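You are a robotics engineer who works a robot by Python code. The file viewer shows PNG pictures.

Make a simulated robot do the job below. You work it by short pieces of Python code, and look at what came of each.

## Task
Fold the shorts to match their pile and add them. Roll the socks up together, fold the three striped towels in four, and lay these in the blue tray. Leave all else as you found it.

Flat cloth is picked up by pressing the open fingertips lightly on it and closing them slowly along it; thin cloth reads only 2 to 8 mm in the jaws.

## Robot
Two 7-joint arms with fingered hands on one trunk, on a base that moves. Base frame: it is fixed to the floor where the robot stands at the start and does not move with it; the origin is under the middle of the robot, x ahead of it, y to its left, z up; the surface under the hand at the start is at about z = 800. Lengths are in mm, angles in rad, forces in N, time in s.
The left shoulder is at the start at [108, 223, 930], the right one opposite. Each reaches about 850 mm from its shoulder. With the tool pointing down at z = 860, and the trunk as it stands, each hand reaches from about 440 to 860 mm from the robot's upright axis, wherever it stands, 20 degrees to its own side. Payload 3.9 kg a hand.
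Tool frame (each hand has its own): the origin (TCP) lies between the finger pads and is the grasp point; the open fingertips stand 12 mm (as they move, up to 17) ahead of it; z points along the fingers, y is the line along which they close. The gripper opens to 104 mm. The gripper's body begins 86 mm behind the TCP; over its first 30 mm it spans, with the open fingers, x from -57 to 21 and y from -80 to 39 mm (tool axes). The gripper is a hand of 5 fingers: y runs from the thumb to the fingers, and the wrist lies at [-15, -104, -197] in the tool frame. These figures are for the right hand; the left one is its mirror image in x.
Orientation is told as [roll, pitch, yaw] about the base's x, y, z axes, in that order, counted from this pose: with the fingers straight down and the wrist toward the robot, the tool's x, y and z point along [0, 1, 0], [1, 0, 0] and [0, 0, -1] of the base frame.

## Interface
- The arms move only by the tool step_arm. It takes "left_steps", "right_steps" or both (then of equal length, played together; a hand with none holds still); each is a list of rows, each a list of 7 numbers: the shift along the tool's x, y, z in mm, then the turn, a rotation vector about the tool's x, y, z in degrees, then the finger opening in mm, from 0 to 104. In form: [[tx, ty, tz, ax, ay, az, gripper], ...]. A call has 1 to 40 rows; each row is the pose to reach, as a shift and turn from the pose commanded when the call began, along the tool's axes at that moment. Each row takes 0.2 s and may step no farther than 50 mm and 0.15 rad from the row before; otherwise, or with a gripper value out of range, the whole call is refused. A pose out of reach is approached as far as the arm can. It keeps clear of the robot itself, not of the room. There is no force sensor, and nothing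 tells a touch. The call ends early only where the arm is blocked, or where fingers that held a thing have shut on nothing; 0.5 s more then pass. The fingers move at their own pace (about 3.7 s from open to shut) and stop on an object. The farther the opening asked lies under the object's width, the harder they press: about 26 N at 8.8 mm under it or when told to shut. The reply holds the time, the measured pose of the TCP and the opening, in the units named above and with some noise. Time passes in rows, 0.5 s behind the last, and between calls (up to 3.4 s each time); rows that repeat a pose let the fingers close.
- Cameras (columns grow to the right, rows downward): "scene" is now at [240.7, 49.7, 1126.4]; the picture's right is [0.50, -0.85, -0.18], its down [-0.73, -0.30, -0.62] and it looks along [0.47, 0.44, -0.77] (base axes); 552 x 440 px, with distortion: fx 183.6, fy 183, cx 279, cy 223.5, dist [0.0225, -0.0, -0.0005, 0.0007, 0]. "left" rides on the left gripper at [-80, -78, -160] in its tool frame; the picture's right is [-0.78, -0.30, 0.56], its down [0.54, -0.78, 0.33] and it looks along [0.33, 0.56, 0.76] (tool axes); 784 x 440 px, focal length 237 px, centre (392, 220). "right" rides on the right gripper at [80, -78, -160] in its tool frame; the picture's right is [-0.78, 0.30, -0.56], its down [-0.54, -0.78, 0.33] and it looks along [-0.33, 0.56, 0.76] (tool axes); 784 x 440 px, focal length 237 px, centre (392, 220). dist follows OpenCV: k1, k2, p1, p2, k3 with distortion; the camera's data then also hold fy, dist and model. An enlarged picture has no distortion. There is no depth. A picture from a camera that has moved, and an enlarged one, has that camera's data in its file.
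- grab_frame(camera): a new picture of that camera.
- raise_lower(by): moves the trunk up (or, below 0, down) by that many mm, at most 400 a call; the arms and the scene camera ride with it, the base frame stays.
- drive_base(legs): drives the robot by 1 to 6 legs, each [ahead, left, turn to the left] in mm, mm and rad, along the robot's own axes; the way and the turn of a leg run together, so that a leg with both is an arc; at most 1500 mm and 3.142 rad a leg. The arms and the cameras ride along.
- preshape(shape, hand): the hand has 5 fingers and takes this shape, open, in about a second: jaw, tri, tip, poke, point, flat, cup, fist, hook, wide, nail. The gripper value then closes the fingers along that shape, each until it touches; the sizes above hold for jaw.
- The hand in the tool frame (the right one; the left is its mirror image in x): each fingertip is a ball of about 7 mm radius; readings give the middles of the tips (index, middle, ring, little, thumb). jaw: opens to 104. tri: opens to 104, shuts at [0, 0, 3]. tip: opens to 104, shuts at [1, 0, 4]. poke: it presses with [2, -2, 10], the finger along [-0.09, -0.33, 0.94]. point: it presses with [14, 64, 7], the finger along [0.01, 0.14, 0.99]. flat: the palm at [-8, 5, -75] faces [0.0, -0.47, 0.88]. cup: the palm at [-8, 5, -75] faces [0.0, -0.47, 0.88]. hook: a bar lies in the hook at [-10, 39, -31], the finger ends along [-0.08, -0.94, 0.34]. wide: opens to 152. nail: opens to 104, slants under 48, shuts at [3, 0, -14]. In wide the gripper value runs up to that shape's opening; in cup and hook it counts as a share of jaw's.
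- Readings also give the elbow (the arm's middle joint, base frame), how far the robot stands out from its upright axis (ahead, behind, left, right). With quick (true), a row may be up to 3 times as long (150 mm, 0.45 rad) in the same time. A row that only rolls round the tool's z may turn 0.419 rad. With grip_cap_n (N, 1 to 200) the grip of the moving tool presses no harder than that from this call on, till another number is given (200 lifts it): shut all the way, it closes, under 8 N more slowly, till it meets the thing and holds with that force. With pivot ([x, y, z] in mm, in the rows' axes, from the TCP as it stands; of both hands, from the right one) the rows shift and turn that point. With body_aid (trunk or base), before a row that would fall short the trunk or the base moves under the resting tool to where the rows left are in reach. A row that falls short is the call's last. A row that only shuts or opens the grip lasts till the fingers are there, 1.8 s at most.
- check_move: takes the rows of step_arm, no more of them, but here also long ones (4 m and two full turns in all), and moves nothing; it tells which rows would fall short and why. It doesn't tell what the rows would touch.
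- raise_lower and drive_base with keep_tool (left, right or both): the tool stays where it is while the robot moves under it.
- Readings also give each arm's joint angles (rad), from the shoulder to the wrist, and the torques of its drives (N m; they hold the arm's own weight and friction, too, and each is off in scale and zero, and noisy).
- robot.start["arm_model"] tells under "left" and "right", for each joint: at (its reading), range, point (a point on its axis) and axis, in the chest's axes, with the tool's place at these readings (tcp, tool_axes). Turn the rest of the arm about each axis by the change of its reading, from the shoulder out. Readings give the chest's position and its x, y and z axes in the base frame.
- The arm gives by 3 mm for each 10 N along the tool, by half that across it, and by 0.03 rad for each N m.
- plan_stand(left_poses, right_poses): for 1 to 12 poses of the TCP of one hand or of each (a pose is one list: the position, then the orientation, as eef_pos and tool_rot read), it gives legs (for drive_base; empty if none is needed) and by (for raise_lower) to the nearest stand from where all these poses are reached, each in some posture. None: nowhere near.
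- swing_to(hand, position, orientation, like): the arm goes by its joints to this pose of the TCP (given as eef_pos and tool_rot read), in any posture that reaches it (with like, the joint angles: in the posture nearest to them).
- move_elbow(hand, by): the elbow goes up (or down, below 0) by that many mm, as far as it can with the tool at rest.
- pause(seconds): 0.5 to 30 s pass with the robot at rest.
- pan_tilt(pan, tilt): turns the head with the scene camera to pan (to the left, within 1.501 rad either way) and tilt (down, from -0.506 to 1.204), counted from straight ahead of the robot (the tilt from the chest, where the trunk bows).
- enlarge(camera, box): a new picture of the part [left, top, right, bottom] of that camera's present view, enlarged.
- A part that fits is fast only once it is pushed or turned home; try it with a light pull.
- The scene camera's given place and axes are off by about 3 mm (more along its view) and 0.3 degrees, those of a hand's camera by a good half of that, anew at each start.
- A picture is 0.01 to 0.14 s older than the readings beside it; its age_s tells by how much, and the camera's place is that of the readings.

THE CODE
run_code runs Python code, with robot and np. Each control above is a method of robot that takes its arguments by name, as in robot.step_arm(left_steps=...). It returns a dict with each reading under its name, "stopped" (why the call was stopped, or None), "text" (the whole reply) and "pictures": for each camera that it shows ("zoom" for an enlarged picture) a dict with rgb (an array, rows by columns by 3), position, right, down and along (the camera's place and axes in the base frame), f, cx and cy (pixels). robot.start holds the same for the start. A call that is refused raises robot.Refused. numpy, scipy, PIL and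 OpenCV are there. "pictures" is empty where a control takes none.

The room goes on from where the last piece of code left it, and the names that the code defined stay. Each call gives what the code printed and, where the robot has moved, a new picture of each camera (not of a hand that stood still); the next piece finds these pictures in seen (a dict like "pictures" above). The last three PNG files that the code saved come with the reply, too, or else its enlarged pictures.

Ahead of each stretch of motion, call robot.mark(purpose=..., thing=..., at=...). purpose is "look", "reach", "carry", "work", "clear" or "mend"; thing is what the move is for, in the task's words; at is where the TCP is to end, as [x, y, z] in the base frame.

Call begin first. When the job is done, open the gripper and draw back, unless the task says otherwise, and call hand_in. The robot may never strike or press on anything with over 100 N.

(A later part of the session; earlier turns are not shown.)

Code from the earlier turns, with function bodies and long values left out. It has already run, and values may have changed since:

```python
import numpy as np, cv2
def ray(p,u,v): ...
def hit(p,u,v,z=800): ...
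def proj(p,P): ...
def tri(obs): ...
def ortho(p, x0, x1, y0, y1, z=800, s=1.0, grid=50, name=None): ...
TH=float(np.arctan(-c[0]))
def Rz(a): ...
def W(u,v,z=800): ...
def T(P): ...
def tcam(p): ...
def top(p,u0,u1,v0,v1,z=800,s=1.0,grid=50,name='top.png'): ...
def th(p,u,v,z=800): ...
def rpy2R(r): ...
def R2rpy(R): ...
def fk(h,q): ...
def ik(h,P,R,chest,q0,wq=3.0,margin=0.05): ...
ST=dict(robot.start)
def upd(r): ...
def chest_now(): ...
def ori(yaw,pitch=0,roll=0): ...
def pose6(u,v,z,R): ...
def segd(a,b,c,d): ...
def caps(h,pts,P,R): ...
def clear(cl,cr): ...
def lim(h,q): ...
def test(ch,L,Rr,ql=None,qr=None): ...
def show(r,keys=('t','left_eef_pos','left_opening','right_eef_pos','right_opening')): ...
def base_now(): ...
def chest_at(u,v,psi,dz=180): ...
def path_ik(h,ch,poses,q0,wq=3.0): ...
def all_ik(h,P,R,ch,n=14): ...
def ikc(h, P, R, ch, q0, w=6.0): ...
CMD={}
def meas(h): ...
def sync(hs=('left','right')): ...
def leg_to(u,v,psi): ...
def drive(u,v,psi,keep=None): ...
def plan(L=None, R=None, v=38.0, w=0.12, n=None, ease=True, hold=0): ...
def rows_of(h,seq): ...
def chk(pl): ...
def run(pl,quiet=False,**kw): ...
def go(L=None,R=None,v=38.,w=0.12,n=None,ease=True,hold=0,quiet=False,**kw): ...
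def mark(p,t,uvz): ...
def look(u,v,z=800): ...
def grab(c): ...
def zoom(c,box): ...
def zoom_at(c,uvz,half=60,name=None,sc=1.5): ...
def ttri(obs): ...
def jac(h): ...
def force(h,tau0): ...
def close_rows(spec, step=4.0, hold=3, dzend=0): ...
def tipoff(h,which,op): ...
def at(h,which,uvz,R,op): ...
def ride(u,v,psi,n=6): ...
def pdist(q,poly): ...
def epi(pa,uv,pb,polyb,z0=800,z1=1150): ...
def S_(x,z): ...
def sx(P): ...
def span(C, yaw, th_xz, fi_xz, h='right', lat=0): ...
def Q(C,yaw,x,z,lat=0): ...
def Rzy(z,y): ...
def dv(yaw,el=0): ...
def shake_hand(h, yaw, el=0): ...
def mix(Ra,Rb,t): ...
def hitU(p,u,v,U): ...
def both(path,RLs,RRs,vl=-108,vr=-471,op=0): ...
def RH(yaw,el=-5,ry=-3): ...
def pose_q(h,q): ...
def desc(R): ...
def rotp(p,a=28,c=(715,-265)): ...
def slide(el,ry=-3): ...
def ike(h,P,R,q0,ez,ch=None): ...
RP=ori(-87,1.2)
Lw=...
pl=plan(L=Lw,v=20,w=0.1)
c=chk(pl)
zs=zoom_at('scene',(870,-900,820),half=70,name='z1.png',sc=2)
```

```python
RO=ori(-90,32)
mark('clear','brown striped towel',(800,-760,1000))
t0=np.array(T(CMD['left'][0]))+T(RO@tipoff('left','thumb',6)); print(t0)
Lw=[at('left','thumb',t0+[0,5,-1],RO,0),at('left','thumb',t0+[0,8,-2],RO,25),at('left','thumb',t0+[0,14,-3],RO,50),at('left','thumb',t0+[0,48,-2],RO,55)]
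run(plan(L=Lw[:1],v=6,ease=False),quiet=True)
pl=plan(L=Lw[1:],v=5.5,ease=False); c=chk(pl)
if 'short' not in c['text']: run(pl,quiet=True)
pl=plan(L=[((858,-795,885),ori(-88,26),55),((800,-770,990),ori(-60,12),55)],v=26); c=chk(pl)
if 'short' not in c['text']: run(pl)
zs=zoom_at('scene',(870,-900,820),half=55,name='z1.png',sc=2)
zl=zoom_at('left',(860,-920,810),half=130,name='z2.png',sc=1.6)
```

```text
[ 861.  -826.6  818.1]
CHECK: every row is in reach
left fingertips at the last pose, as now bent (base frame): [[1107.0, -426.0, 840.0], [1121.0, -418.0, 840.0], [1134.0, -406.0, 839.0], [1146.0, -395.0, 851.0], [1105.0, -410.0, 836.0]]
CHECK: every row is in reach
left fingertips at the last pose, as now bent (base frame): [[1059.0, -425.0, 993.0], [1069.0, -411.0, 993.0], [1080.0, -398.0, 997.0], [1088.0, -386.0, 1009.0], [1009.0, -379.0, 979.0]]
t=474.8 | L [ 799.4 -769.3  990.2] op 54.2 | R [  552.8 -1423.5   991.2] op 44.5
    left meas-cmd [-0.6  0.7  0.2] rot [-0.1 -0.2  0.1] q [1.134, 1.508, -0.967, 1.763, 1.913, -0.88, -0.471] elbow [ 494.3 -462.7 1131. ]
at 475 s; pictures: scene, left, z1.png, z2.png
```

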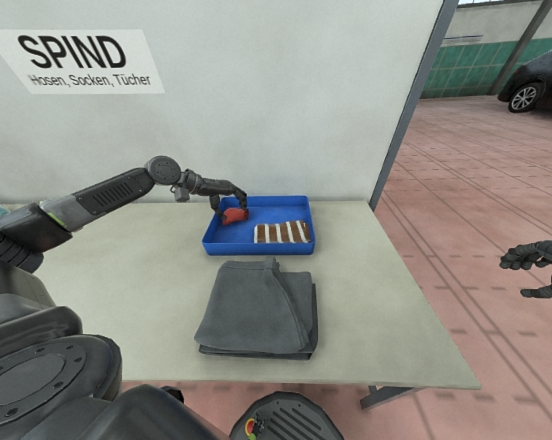

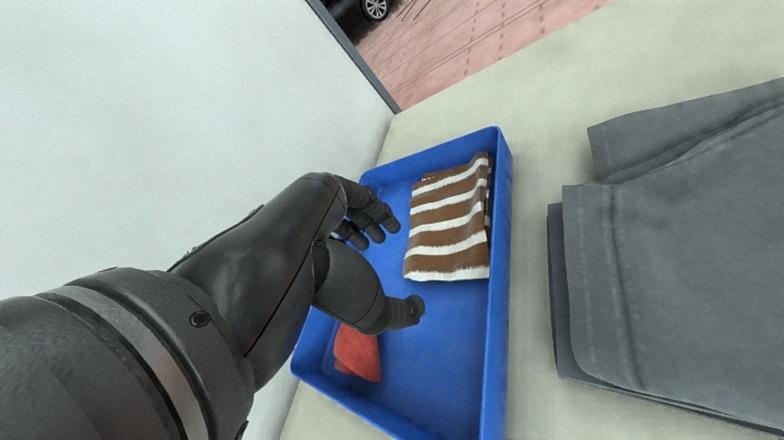

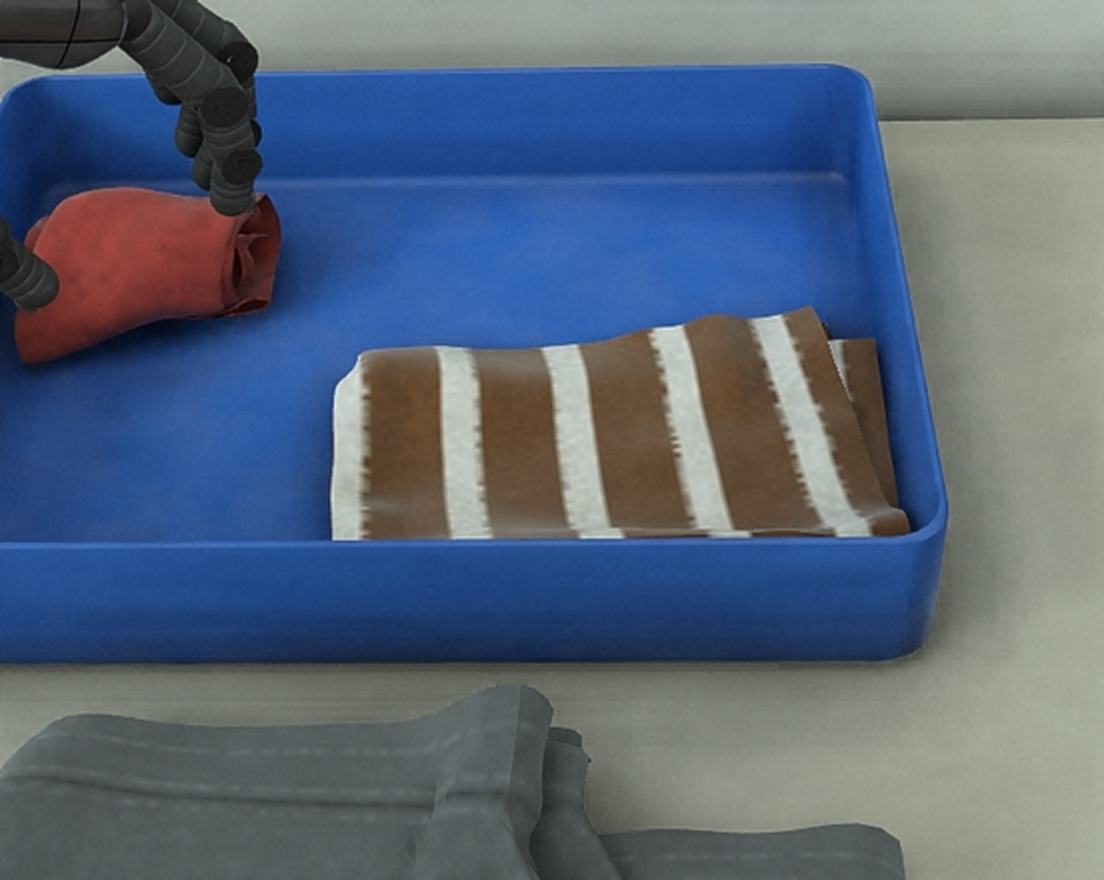

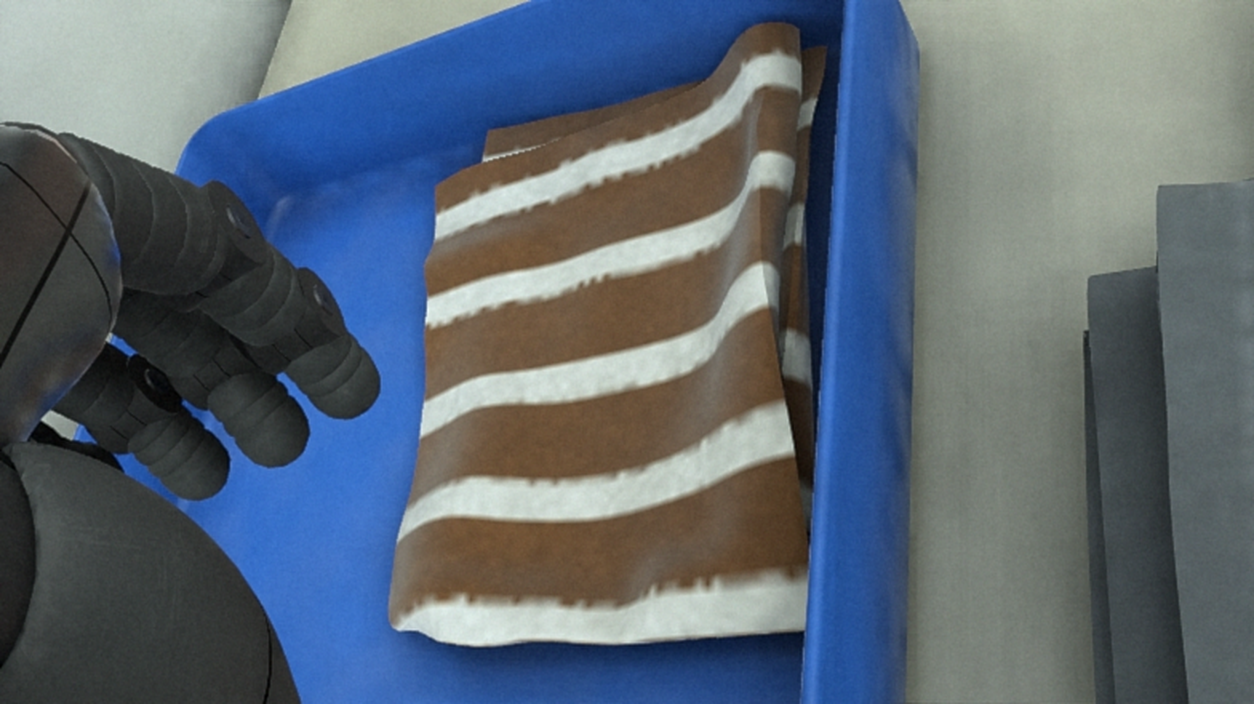

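```python
ride(215,185,0,8)
```

```text
[ 233.9 -771. ] [array([ 820.3, -574.9,  990.2]), array([  615.4, -1243.3,   991.2])]
[ 255.9 -612.2] [array([ 828.8, -379.5,  990.2]), array([  666.6, -1059.5,   991.2])]
[ 267.9 -452.4] [array([ 825. , -184. ,  990.2]), array([ 706. , -872.9,  991.2])]
[ 269.8 -292.1] [array([808.8,  10.9, 990.2]), array([ 733.5, -684.1,  991.2])]
[ 261.6 -132. ] [array([780.4, 204.4, 990.2]), array([ 749.1, -494. ,  991.2])]
[243.3  27.2] [array([739.9, 395.7, 990.2]), array([ 752.7, -303.3,  991.2])]
[215. 185.] [array([687.3, 584.1, 990.2]), array([ 744.2, -112.7,  991.2])]
at 475 s; pictures: none, as the robot has not moved
```

```python
def legs_via(pts):
    keep=list(ST['robot x, y, heading']); out=[]
    for u,v,psi in pts:
        out.append(leg_to(u,v,psi)); G=W(u,v,0); ST['robot x, y, heading']=[G[0],G[1],np.radians(psi)+TH]
    ST['robot x, y, heading']=keep; return out
def drive2(pts):
    r=robot.drive_base(legs=legs_via(pts)); upd(r); show(r); sync(); print('base',np.array(base_now()),r.get('stopped')); return r
mark('reach','purple striped towel',(915,290,815))
drive2([(195,-620,0),(215,185,0)]); look(900,230,800); sync()
zs=zoom_at('scene',(915,185,803),half=65,name='z1.png',sc=2)
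top(zs,720,1100,0,380,z=803,s=2.4,grid=50,name='top.png')
```

```text
t=481.2 | L [672.5 587.8 990.4] op 54.2 | R [ 735.1 -108.2  990.8] op 44.5
base [205.6 182.2   0.5] None
at 482 s; pictures: scene, right, left, z1.png, top.png
```

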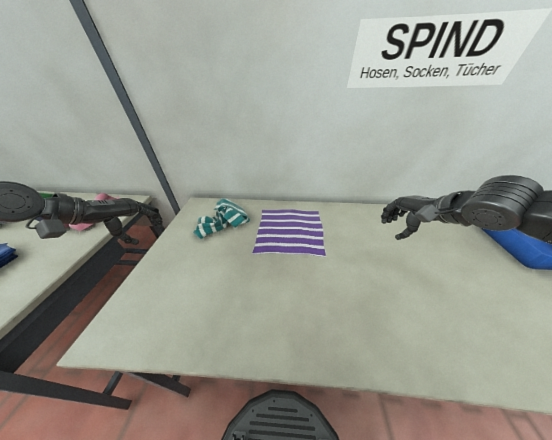

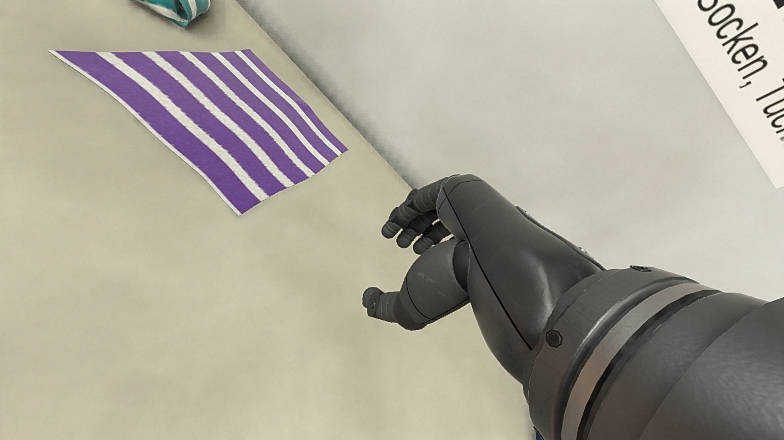

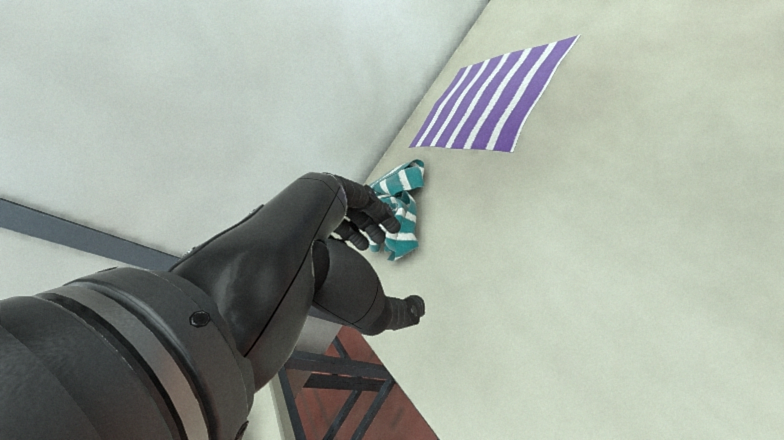

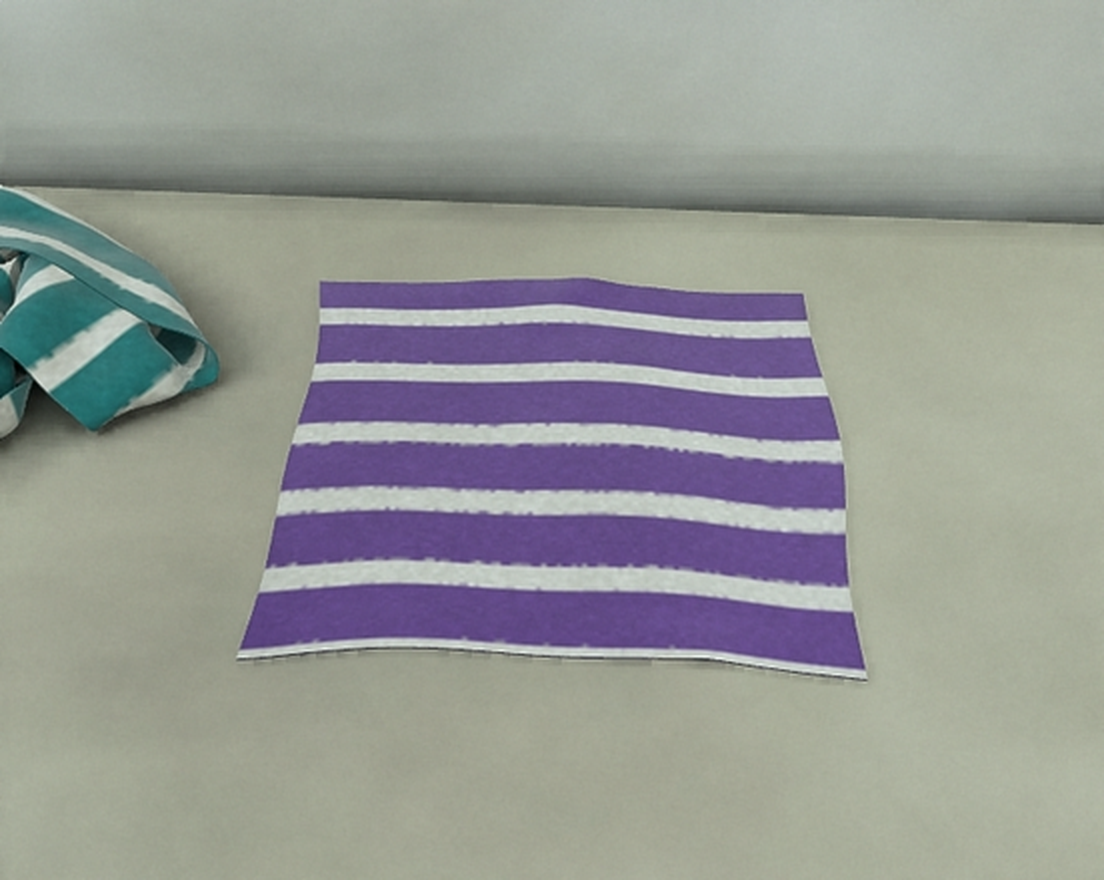

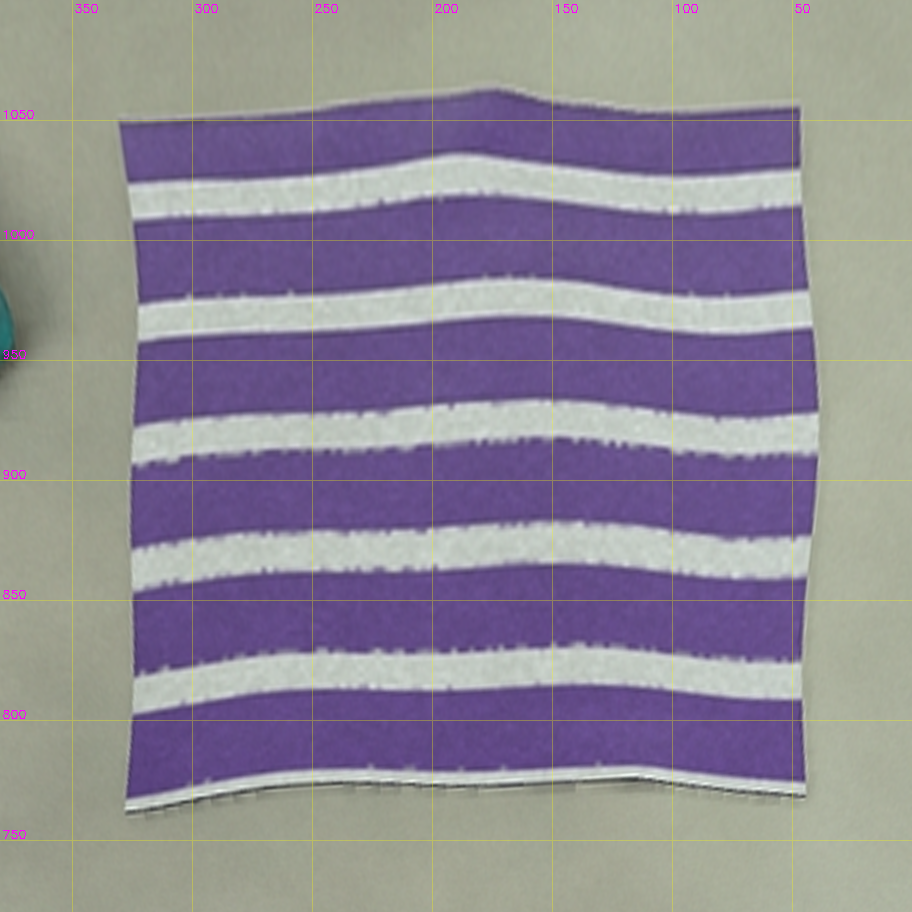

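```python
RLp=ori(0.5,1.2,-3); RRp=ori(0.5,1.2,3); PLp=(909,293,808.8); PRp=(912,76,808.8)
mark('reach','purple striped towel',PLp)
pl=plan(L=[((840,370,915),ori(-10,5,-3),54),((905,295,850),RLp,54),((909,293,822),RLp,54)],R=[((860,20,915),ori(6,5,3),54),((908,74,850),RRp,54),((912,76,822),RRp,54)],v=30,w=0.1)
c=chk(pl)
if 'short' not in c['text']:
    run(pl,quiet=True); tl=np.array(ST['left_joint torques']); tr=np.array(ST['right_joint torques'])
    go(L=[(PLp,RLp,54)],R=[(PRp,RRp,54)],v=6,ease=False); print(force('left',tl),force('right',tr))
    run(close_rows({'left':(PLp,PLp,RLp),'right':(PRp,PRp,RRp)},step=4.5,hold=3))
zs=zoom_at('scene',(910,185,810),half=65,name='z1.png',sc=2)
```

```text
CHECK: every row is in reach
left fingertips at the last pose, as now bent (base frame): [[758.0, 629.0, 819.0], [752.0, 645.0, 818.0], [746.0, 661.0, 821.0], [741.0, 676.0, 832.0], [693.0, 608.0, 818.0]]
right fingertips at the last pose, as now bent (base frame): [[836.0, 440.0, 819.0], [843.0, 425.0, 818.0], [850.0, 409.0, 821.0], [858.0, 395.0, 832.0], [784.0, 411.0, 818.0]]
t=487.7 | L [909.6 291.7 812.9] op 54.4 | R [912.9  75.5 812.7] op 53.1
    left meas-cmd [ 0.6 -1.3  4.1] rot [-0.1 -0.2 -0.3] q [1.269, 0.216, -1.204, 0.838, 0.752, -0.951, 0.7] elbow [ 533.1  460.4 1029. ]
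    right meas-cmd [ 0.9 -0.5  3.9] rot [ 0.2 -0.   0.2] q [1.585, 0.225, -2.019, 0.845, 1.332, -0.654, 0.922] elbow [ 556.5  -92.9 1113. ]
[-0.7  1.2  5.7] [-0.4  0.2  5.5]
t=493.6 | L [909.7 290.7 812.1] op 6.7 | R [914.1  75.8 813.2] op 0.0
    left meas-cmd [ 0.7 -2.3  3.3] rot [-0.1 -0.5 -0.4] q [1.265, 0.22, -1.204, 0.846, 0.747, -0.946, 0.707] elbow [ 532.5  461.7 1028. ]
    right meas-cmd [ 2.1 -0.2  4.4] rot [ 0.4 -0.3  0.2] q [1.585, 0.225, -2.019, 0.843, 1.328, -0.651, 0.923] elbow [ 556.5  -92.9 1113. ]
at 495 s; pictures: scene, right, left, z1.png
```

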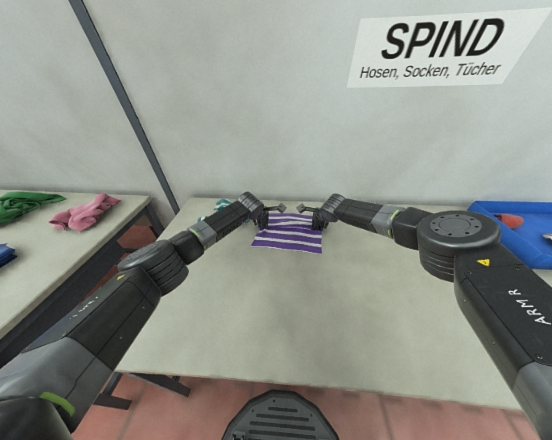

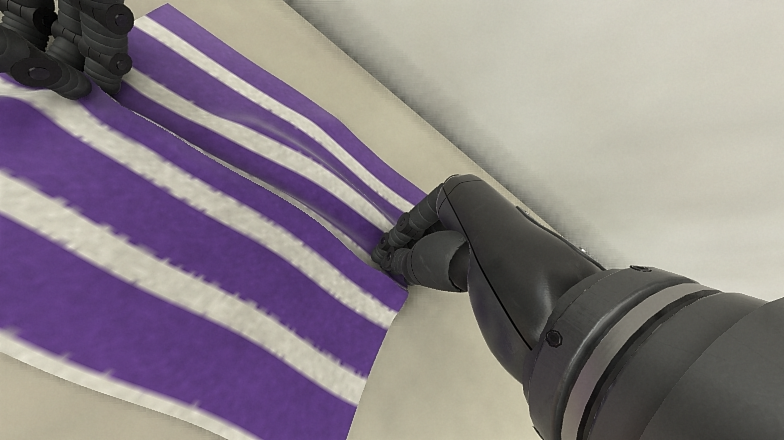

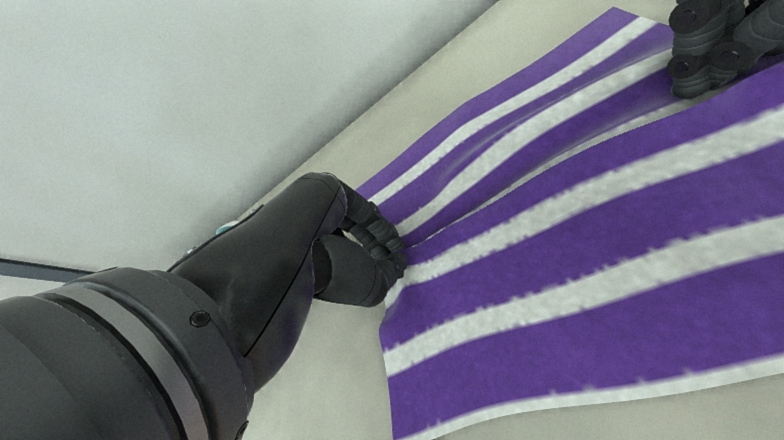

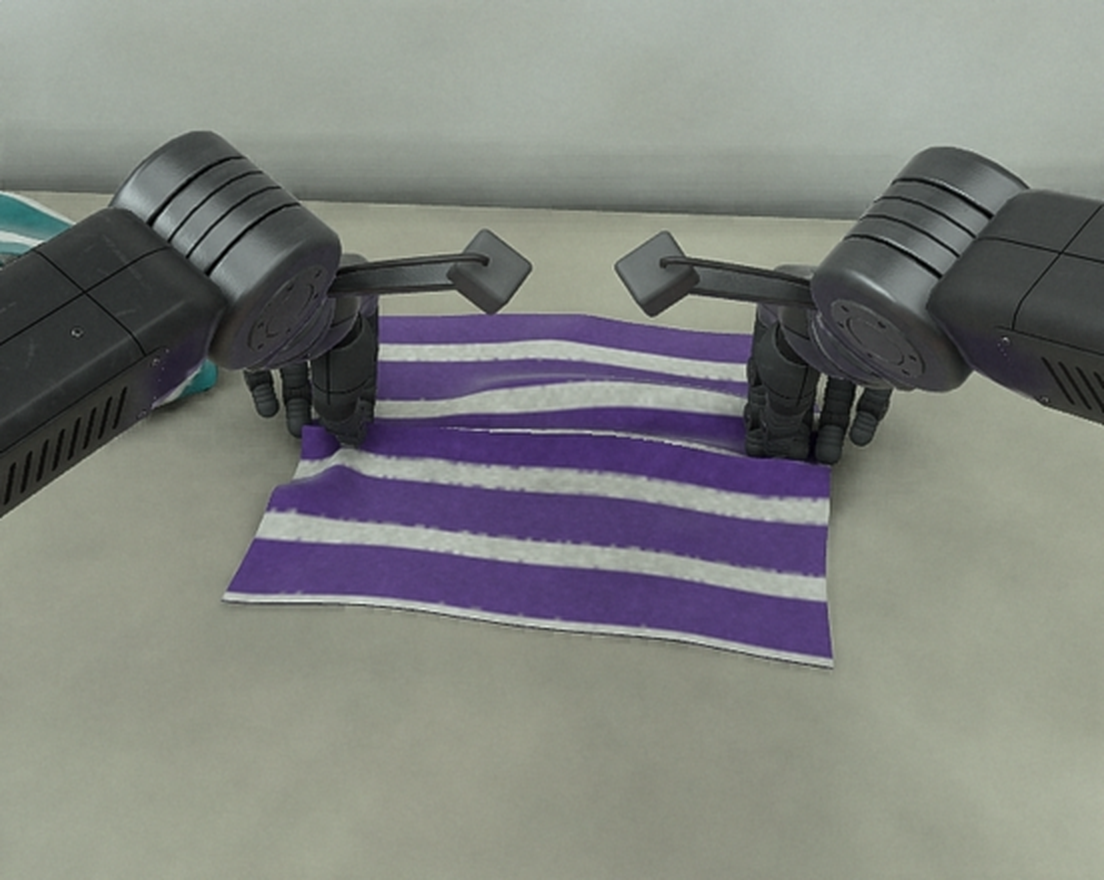

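```python
top(zs,720,1100,0,380,z=803,s=2.2,grid=50,name='top.png')
zr=zoom_at('right',(905,80,810),half=90,name='z2.png',sc=1.5); zl=zoom_at('left',(905,290,810),half=90,name='z3.png',sc=1.5)
print(ST['left_fingertips'],ST['right_fingertips'])
```

```text
[[-2.6, 13.2, 3.6], [11.4, 9.3, 1.5], [27.7, 6.6, -0.1], [42.7, 7.5, -12.6], [-1.4, 1.2, -1.1]] [[6.5, 4.9, 5.0], [-10.7, 2.1, 4.8], [-28.0, 0.0, 1.1], [-41.9, 2.4, -12.2], [-1.1, -3.2, 3.9]]
at 499 s; pictures: top.png, z2.png, z3.png
```

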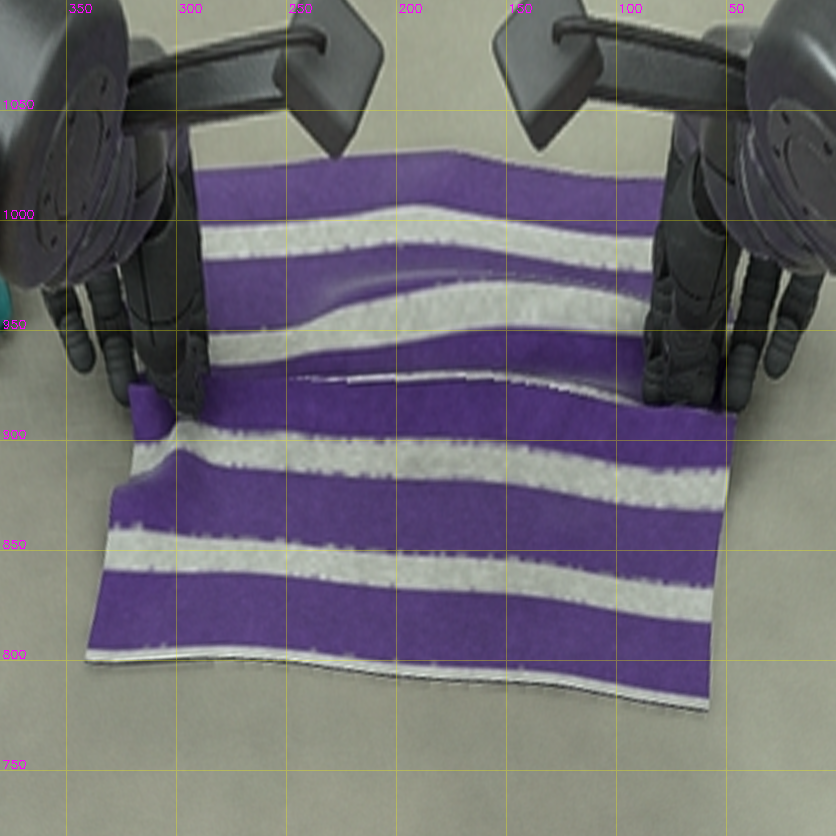

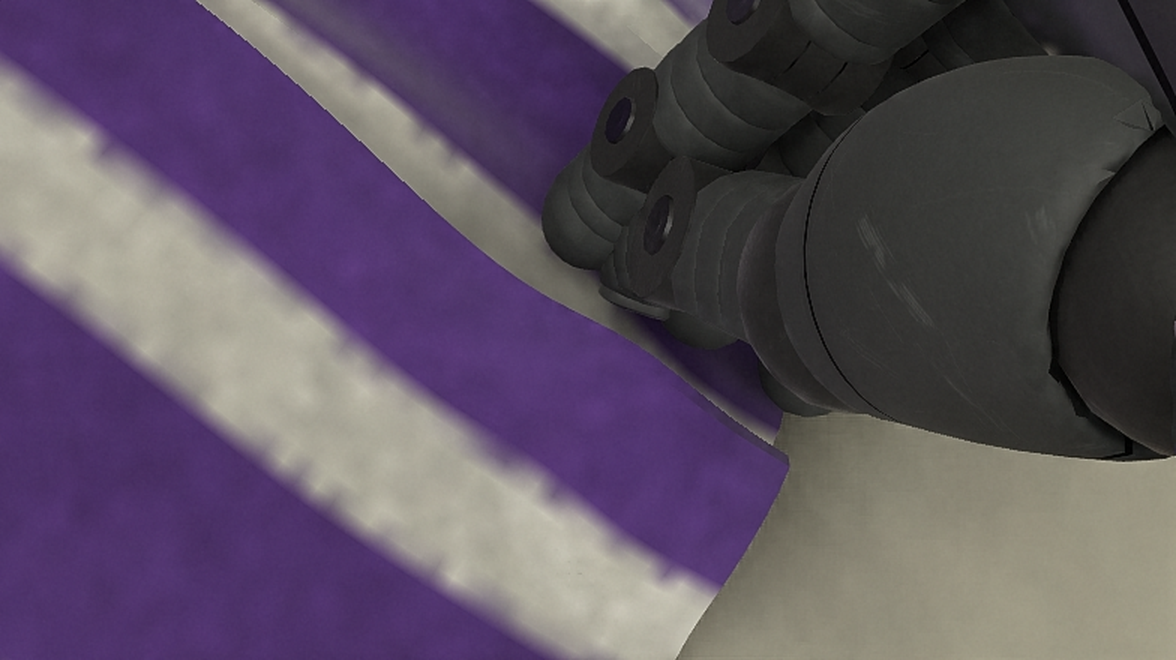

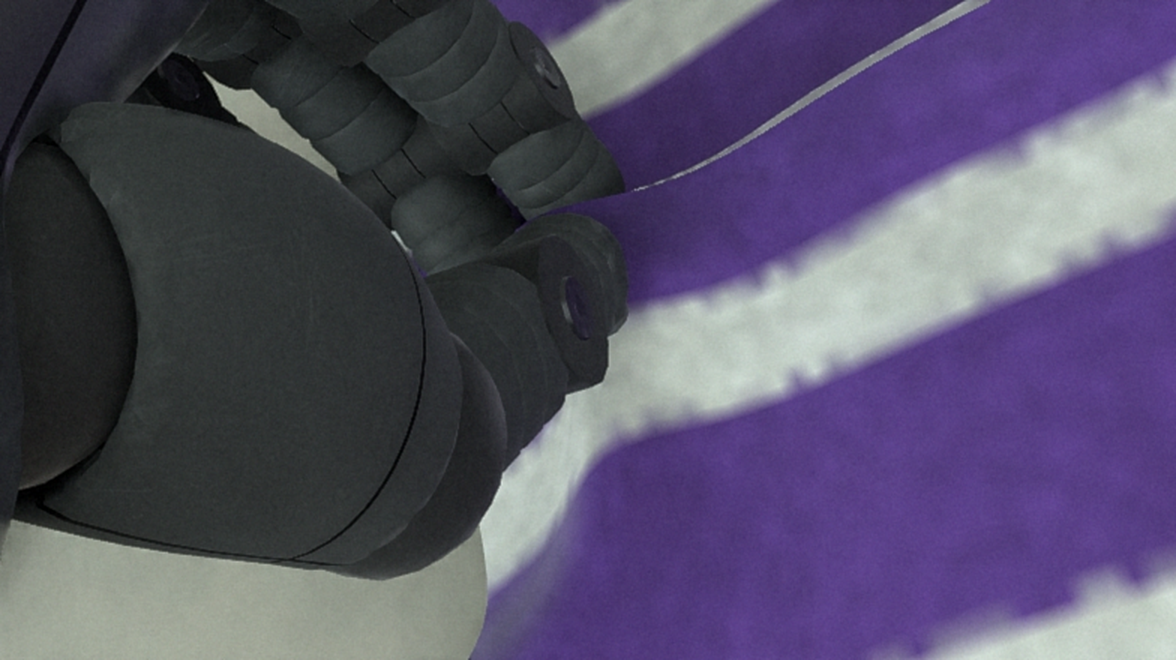

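```python
mark('mend','purple striped towel',(899,77,809))
RRp=ori(0.5,2.2,0); PRp=(899,77,808.6)
go(R=[((914,76,822),RRp,6),((908,76,838),RRp,24),((900,77,838),RRp,36),((899,77,822),RRp,36),(PRp,RRp,36)],v=7,ease=False,quiet=True)
zr=zoom_at('right',(899,80,810),half=90,name='z2.png',sc=1.3)
run(close_rows({'right':(PRp,PRp,RRp)},step=4.5,hold=3))
zr=zoom_at('right',(899,80,810),half=90,name='z3.png',sc=1.3)
zs=zoom_at('scene',(910,185,810),half=65)
top(zs,720,1100,0,380,z=803,s=2.2,grid=50,name='top.png')
```

```text
t=507.0 | L [910.  291.6 812. ] op 2.1 | R [900.1  76.7 810.7] op 4.2
    right meas-cmd [ 1.1 -0.3  2.1] rot [0.2 0.  0. ] q [1.625, 0.236, -2.087, 0.958, 1.211, -0.681, 1.089] elbow [ 555.8  -97.  1125. ]
at 507 s; pictures: scene, right, left, z2.png, z3.png, top.png
```

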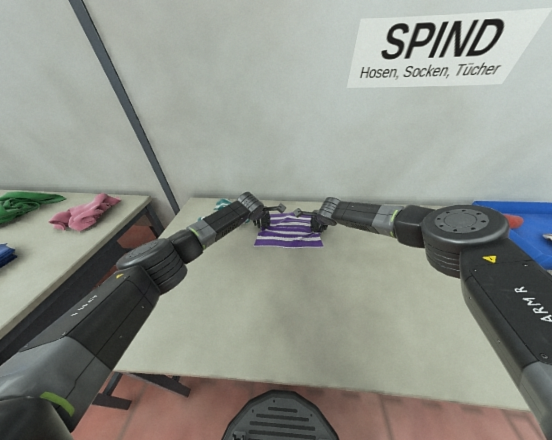

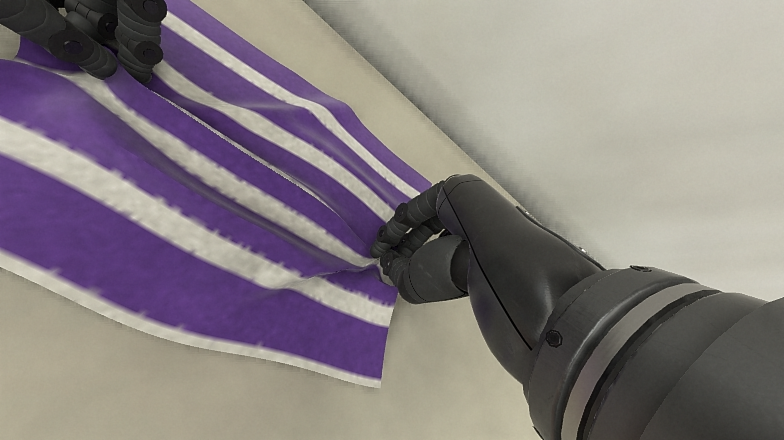

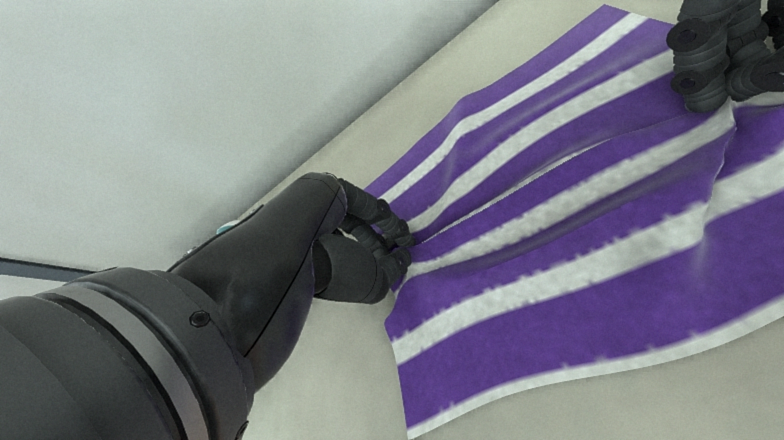

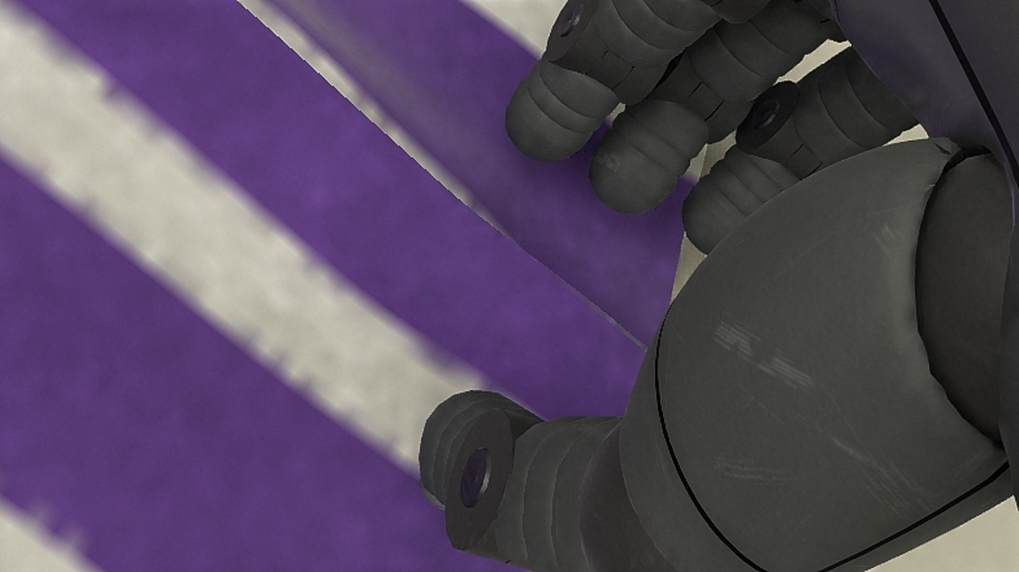

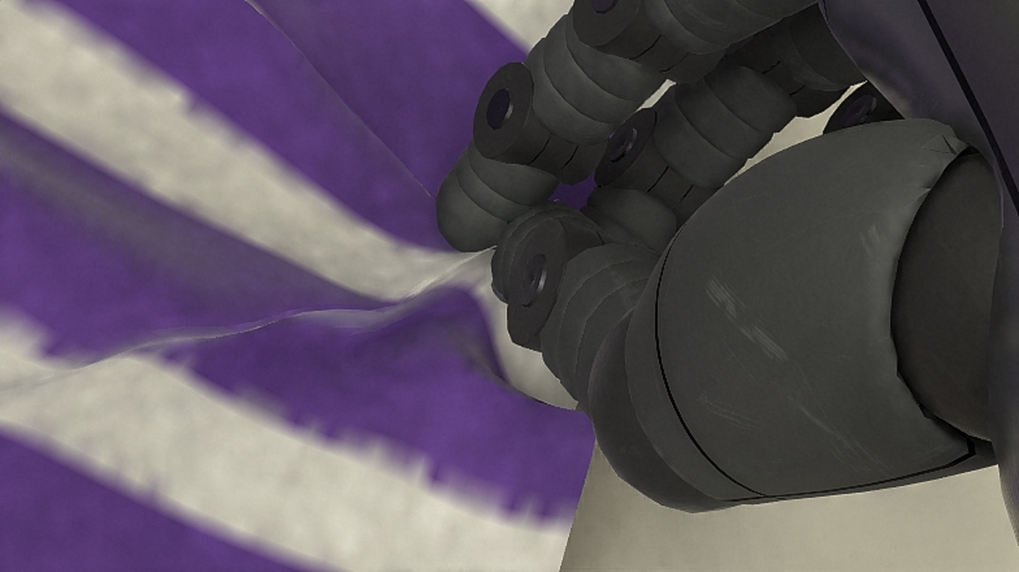

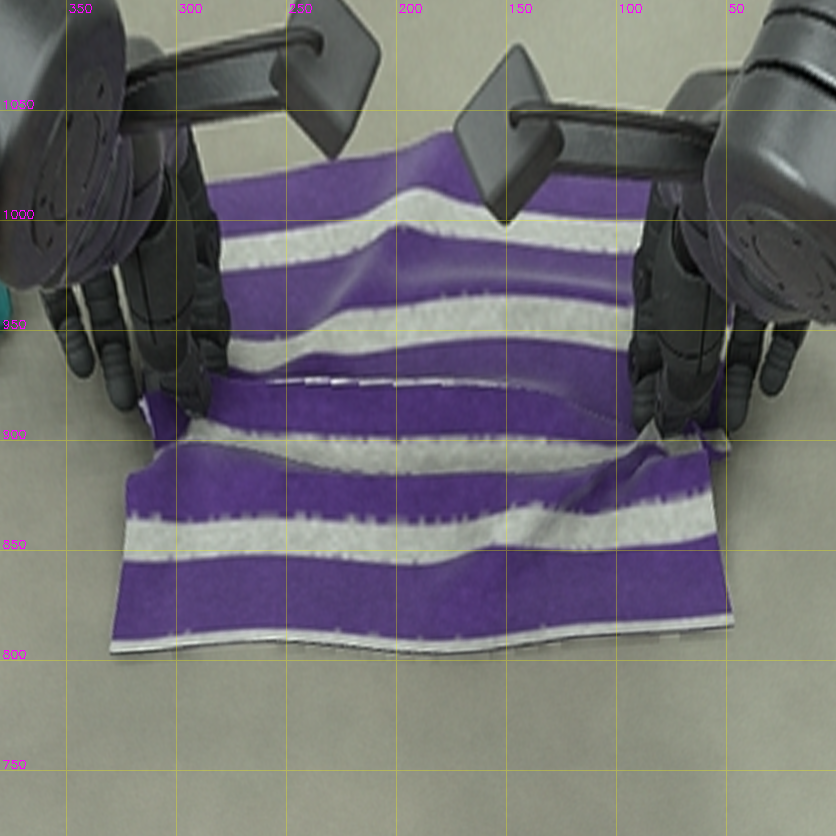

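```python
mark('work','purple striped towel',(870,295,950))
pl=plan(L=[((908,294,860),ori(0,3,-3),0),((895,295,925),ori(0,6,-3),0),((870,295,950),ori(0,10,-3),0)],R=[((902,76,860),ori(0,3,2),0),((893,75,925),ori(0,6,3),0),((870,74,950),ori(0,10,3),0)],v=20)
c=chk(pl)
if 'short' not in c['text']: run(pl)
zs=zoom_at('scene',(870,185,890),half=65,name='z1.png',sc=2)
```

```text
CHECK: every row is in reach
left fingertips at the last pose, as now bent (base frame): [[705.0, 601.0, 948.0], [690.0, 621.0, 948.0], [681.0, 635.0, 949.0], [675.0, 649.0, 960.0], [690.0, 604.0, 951.0]]
right fingertips at the last pose, as now bent (base frame): [[776.0, 416.0, 948.0], [786.0, 397.0, 947.0], [789.0, 381.0, 948.0], [795.0, 366.0, 960.0], [776.0, 406.0, 951.0]]
t=509.8 | L [870.  292.6 950.2] op 1.9 | R [869.7  74.8 949.6] op 0.4
    left meas-cmd [-0.  -2.4  0.2] rot [-0.1 -0.1 -0.1] q [1.379, 0.443, -1.192, 1.396, 0.686, -1.21, 0.929] elbow [ 523.4  532.8 1069. ]
    right meas-cmd [-0.3  0.8 -0.4] rot [0.2 0.4 0.2] q [1.901, 0.447, -2.033, 1.412, 1.065, -0.824, 1.316] elbow [ 529.3 -162.8 1209. ]
at 511 s; pictures: scene, right, left, z1.png
```

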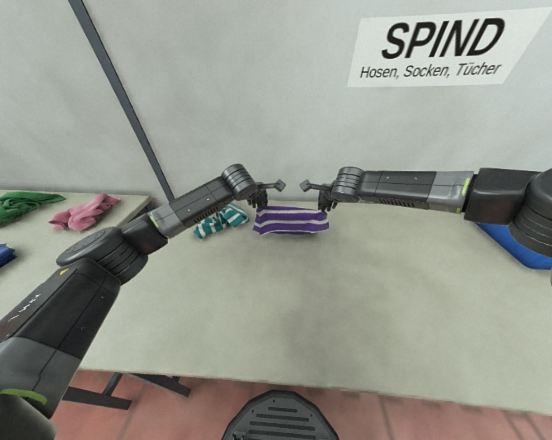

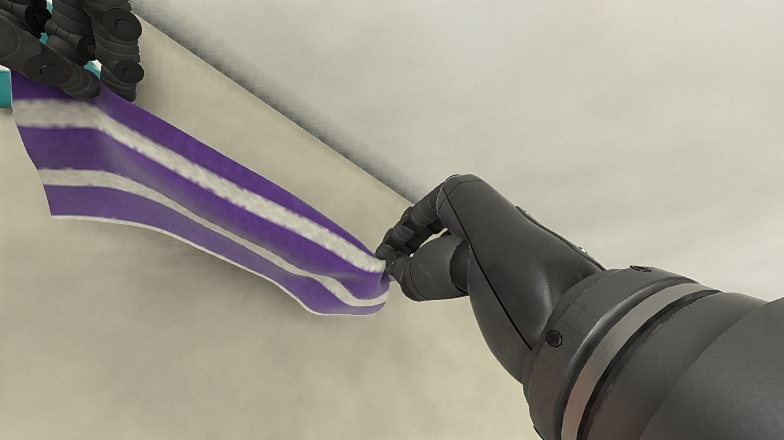

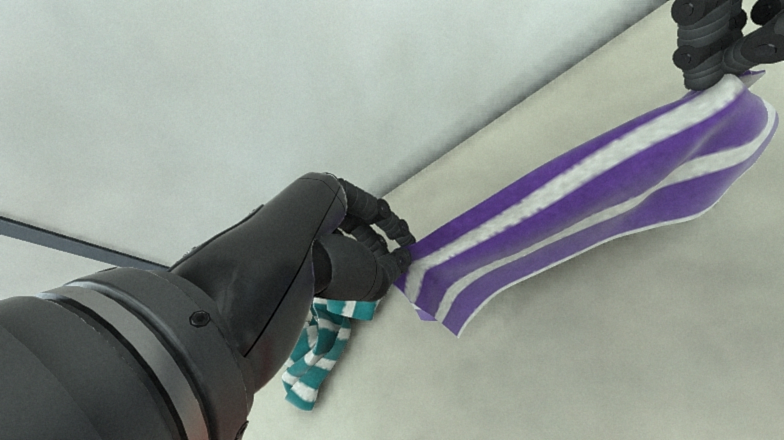

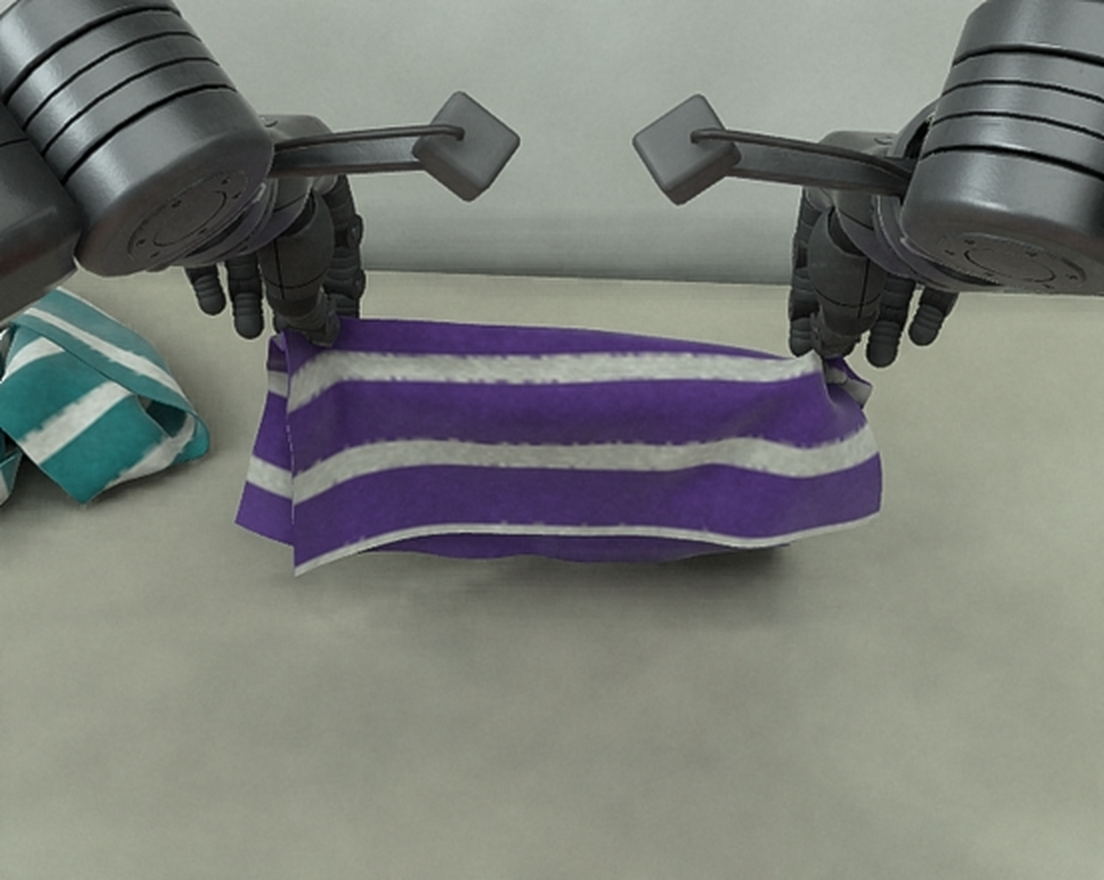

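```python
pr=grab('right'); pl_=grab('left')
hem=np.array([(52,217),(120,222),(170,235),(230,262),(290,294),(312,313),(370,315)])
for uv in [(297,573),(400,537),(560,530),(760,546),(878,512)]: print('near hem',uv,epi(zs,(uv[0]/2,uv[1]/2),pr,hem))
print('nearL',ttri([(zs,297/2,573/2),(pl_,458,336),(pr,52,217)]))
print('farL',ttri([(zs,236/2,522/2),(pl_,421,319)]))
for uv in [(420,553),(560,561),(680,560),(790,545)]: print('far hem',[hitU(zs,uv[0]/2,uv[1]/2,U) for U in (870,890)])
print('crest',hitU(zs,560/2,327/2,870))
zr=zoom_at('right',(870,75,910),half=80,name='z2.png',sc=1.4); zl=zoom_at('left',(870,295,900),half=90,name='z3.png',sc=1.4)
zs1=zoom_at('scene',(870,60,900),half=22,name='z1.png',sc=1.6)
```

```text
near hem (297, 573) [(array([836., 304., 835.]), array([ 52., 217.]))]
near hem (400, 537) [(array([852., 256., 846.]), array([138., 227.]))]
near hem (560, 530) [(array([855., 180., 853.]), array([232., 263.]))]
near hem (760, 546) [(array([845.,  88., 858.]), array([320., 313.]))]
near hem (878, 512) []
nearL (array([835.6, 302.7, 835.3]), array([1.2, 2. , 0.8]))
farL (array([868.2, 337.6, 834.9]), array([1.7, 1.7]))
far hem [array([870. , 248.8, 818.6]), array([890. , 251. , 799.1])]
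far hem [array([870. , 179.5, 817.5]), array([890. , 179.1, 797.9])]
far hem [array([870. , 120.9, 821.9]), array([890. , 118.5, 802.5])]
far hem [array([870. ,  69.3, 835.3]), array([890. ,  65. , 816.4])]
crest [870.  184.9 959.2]
at 512 s; pictures: z2.png, z3.png, z1.png
```

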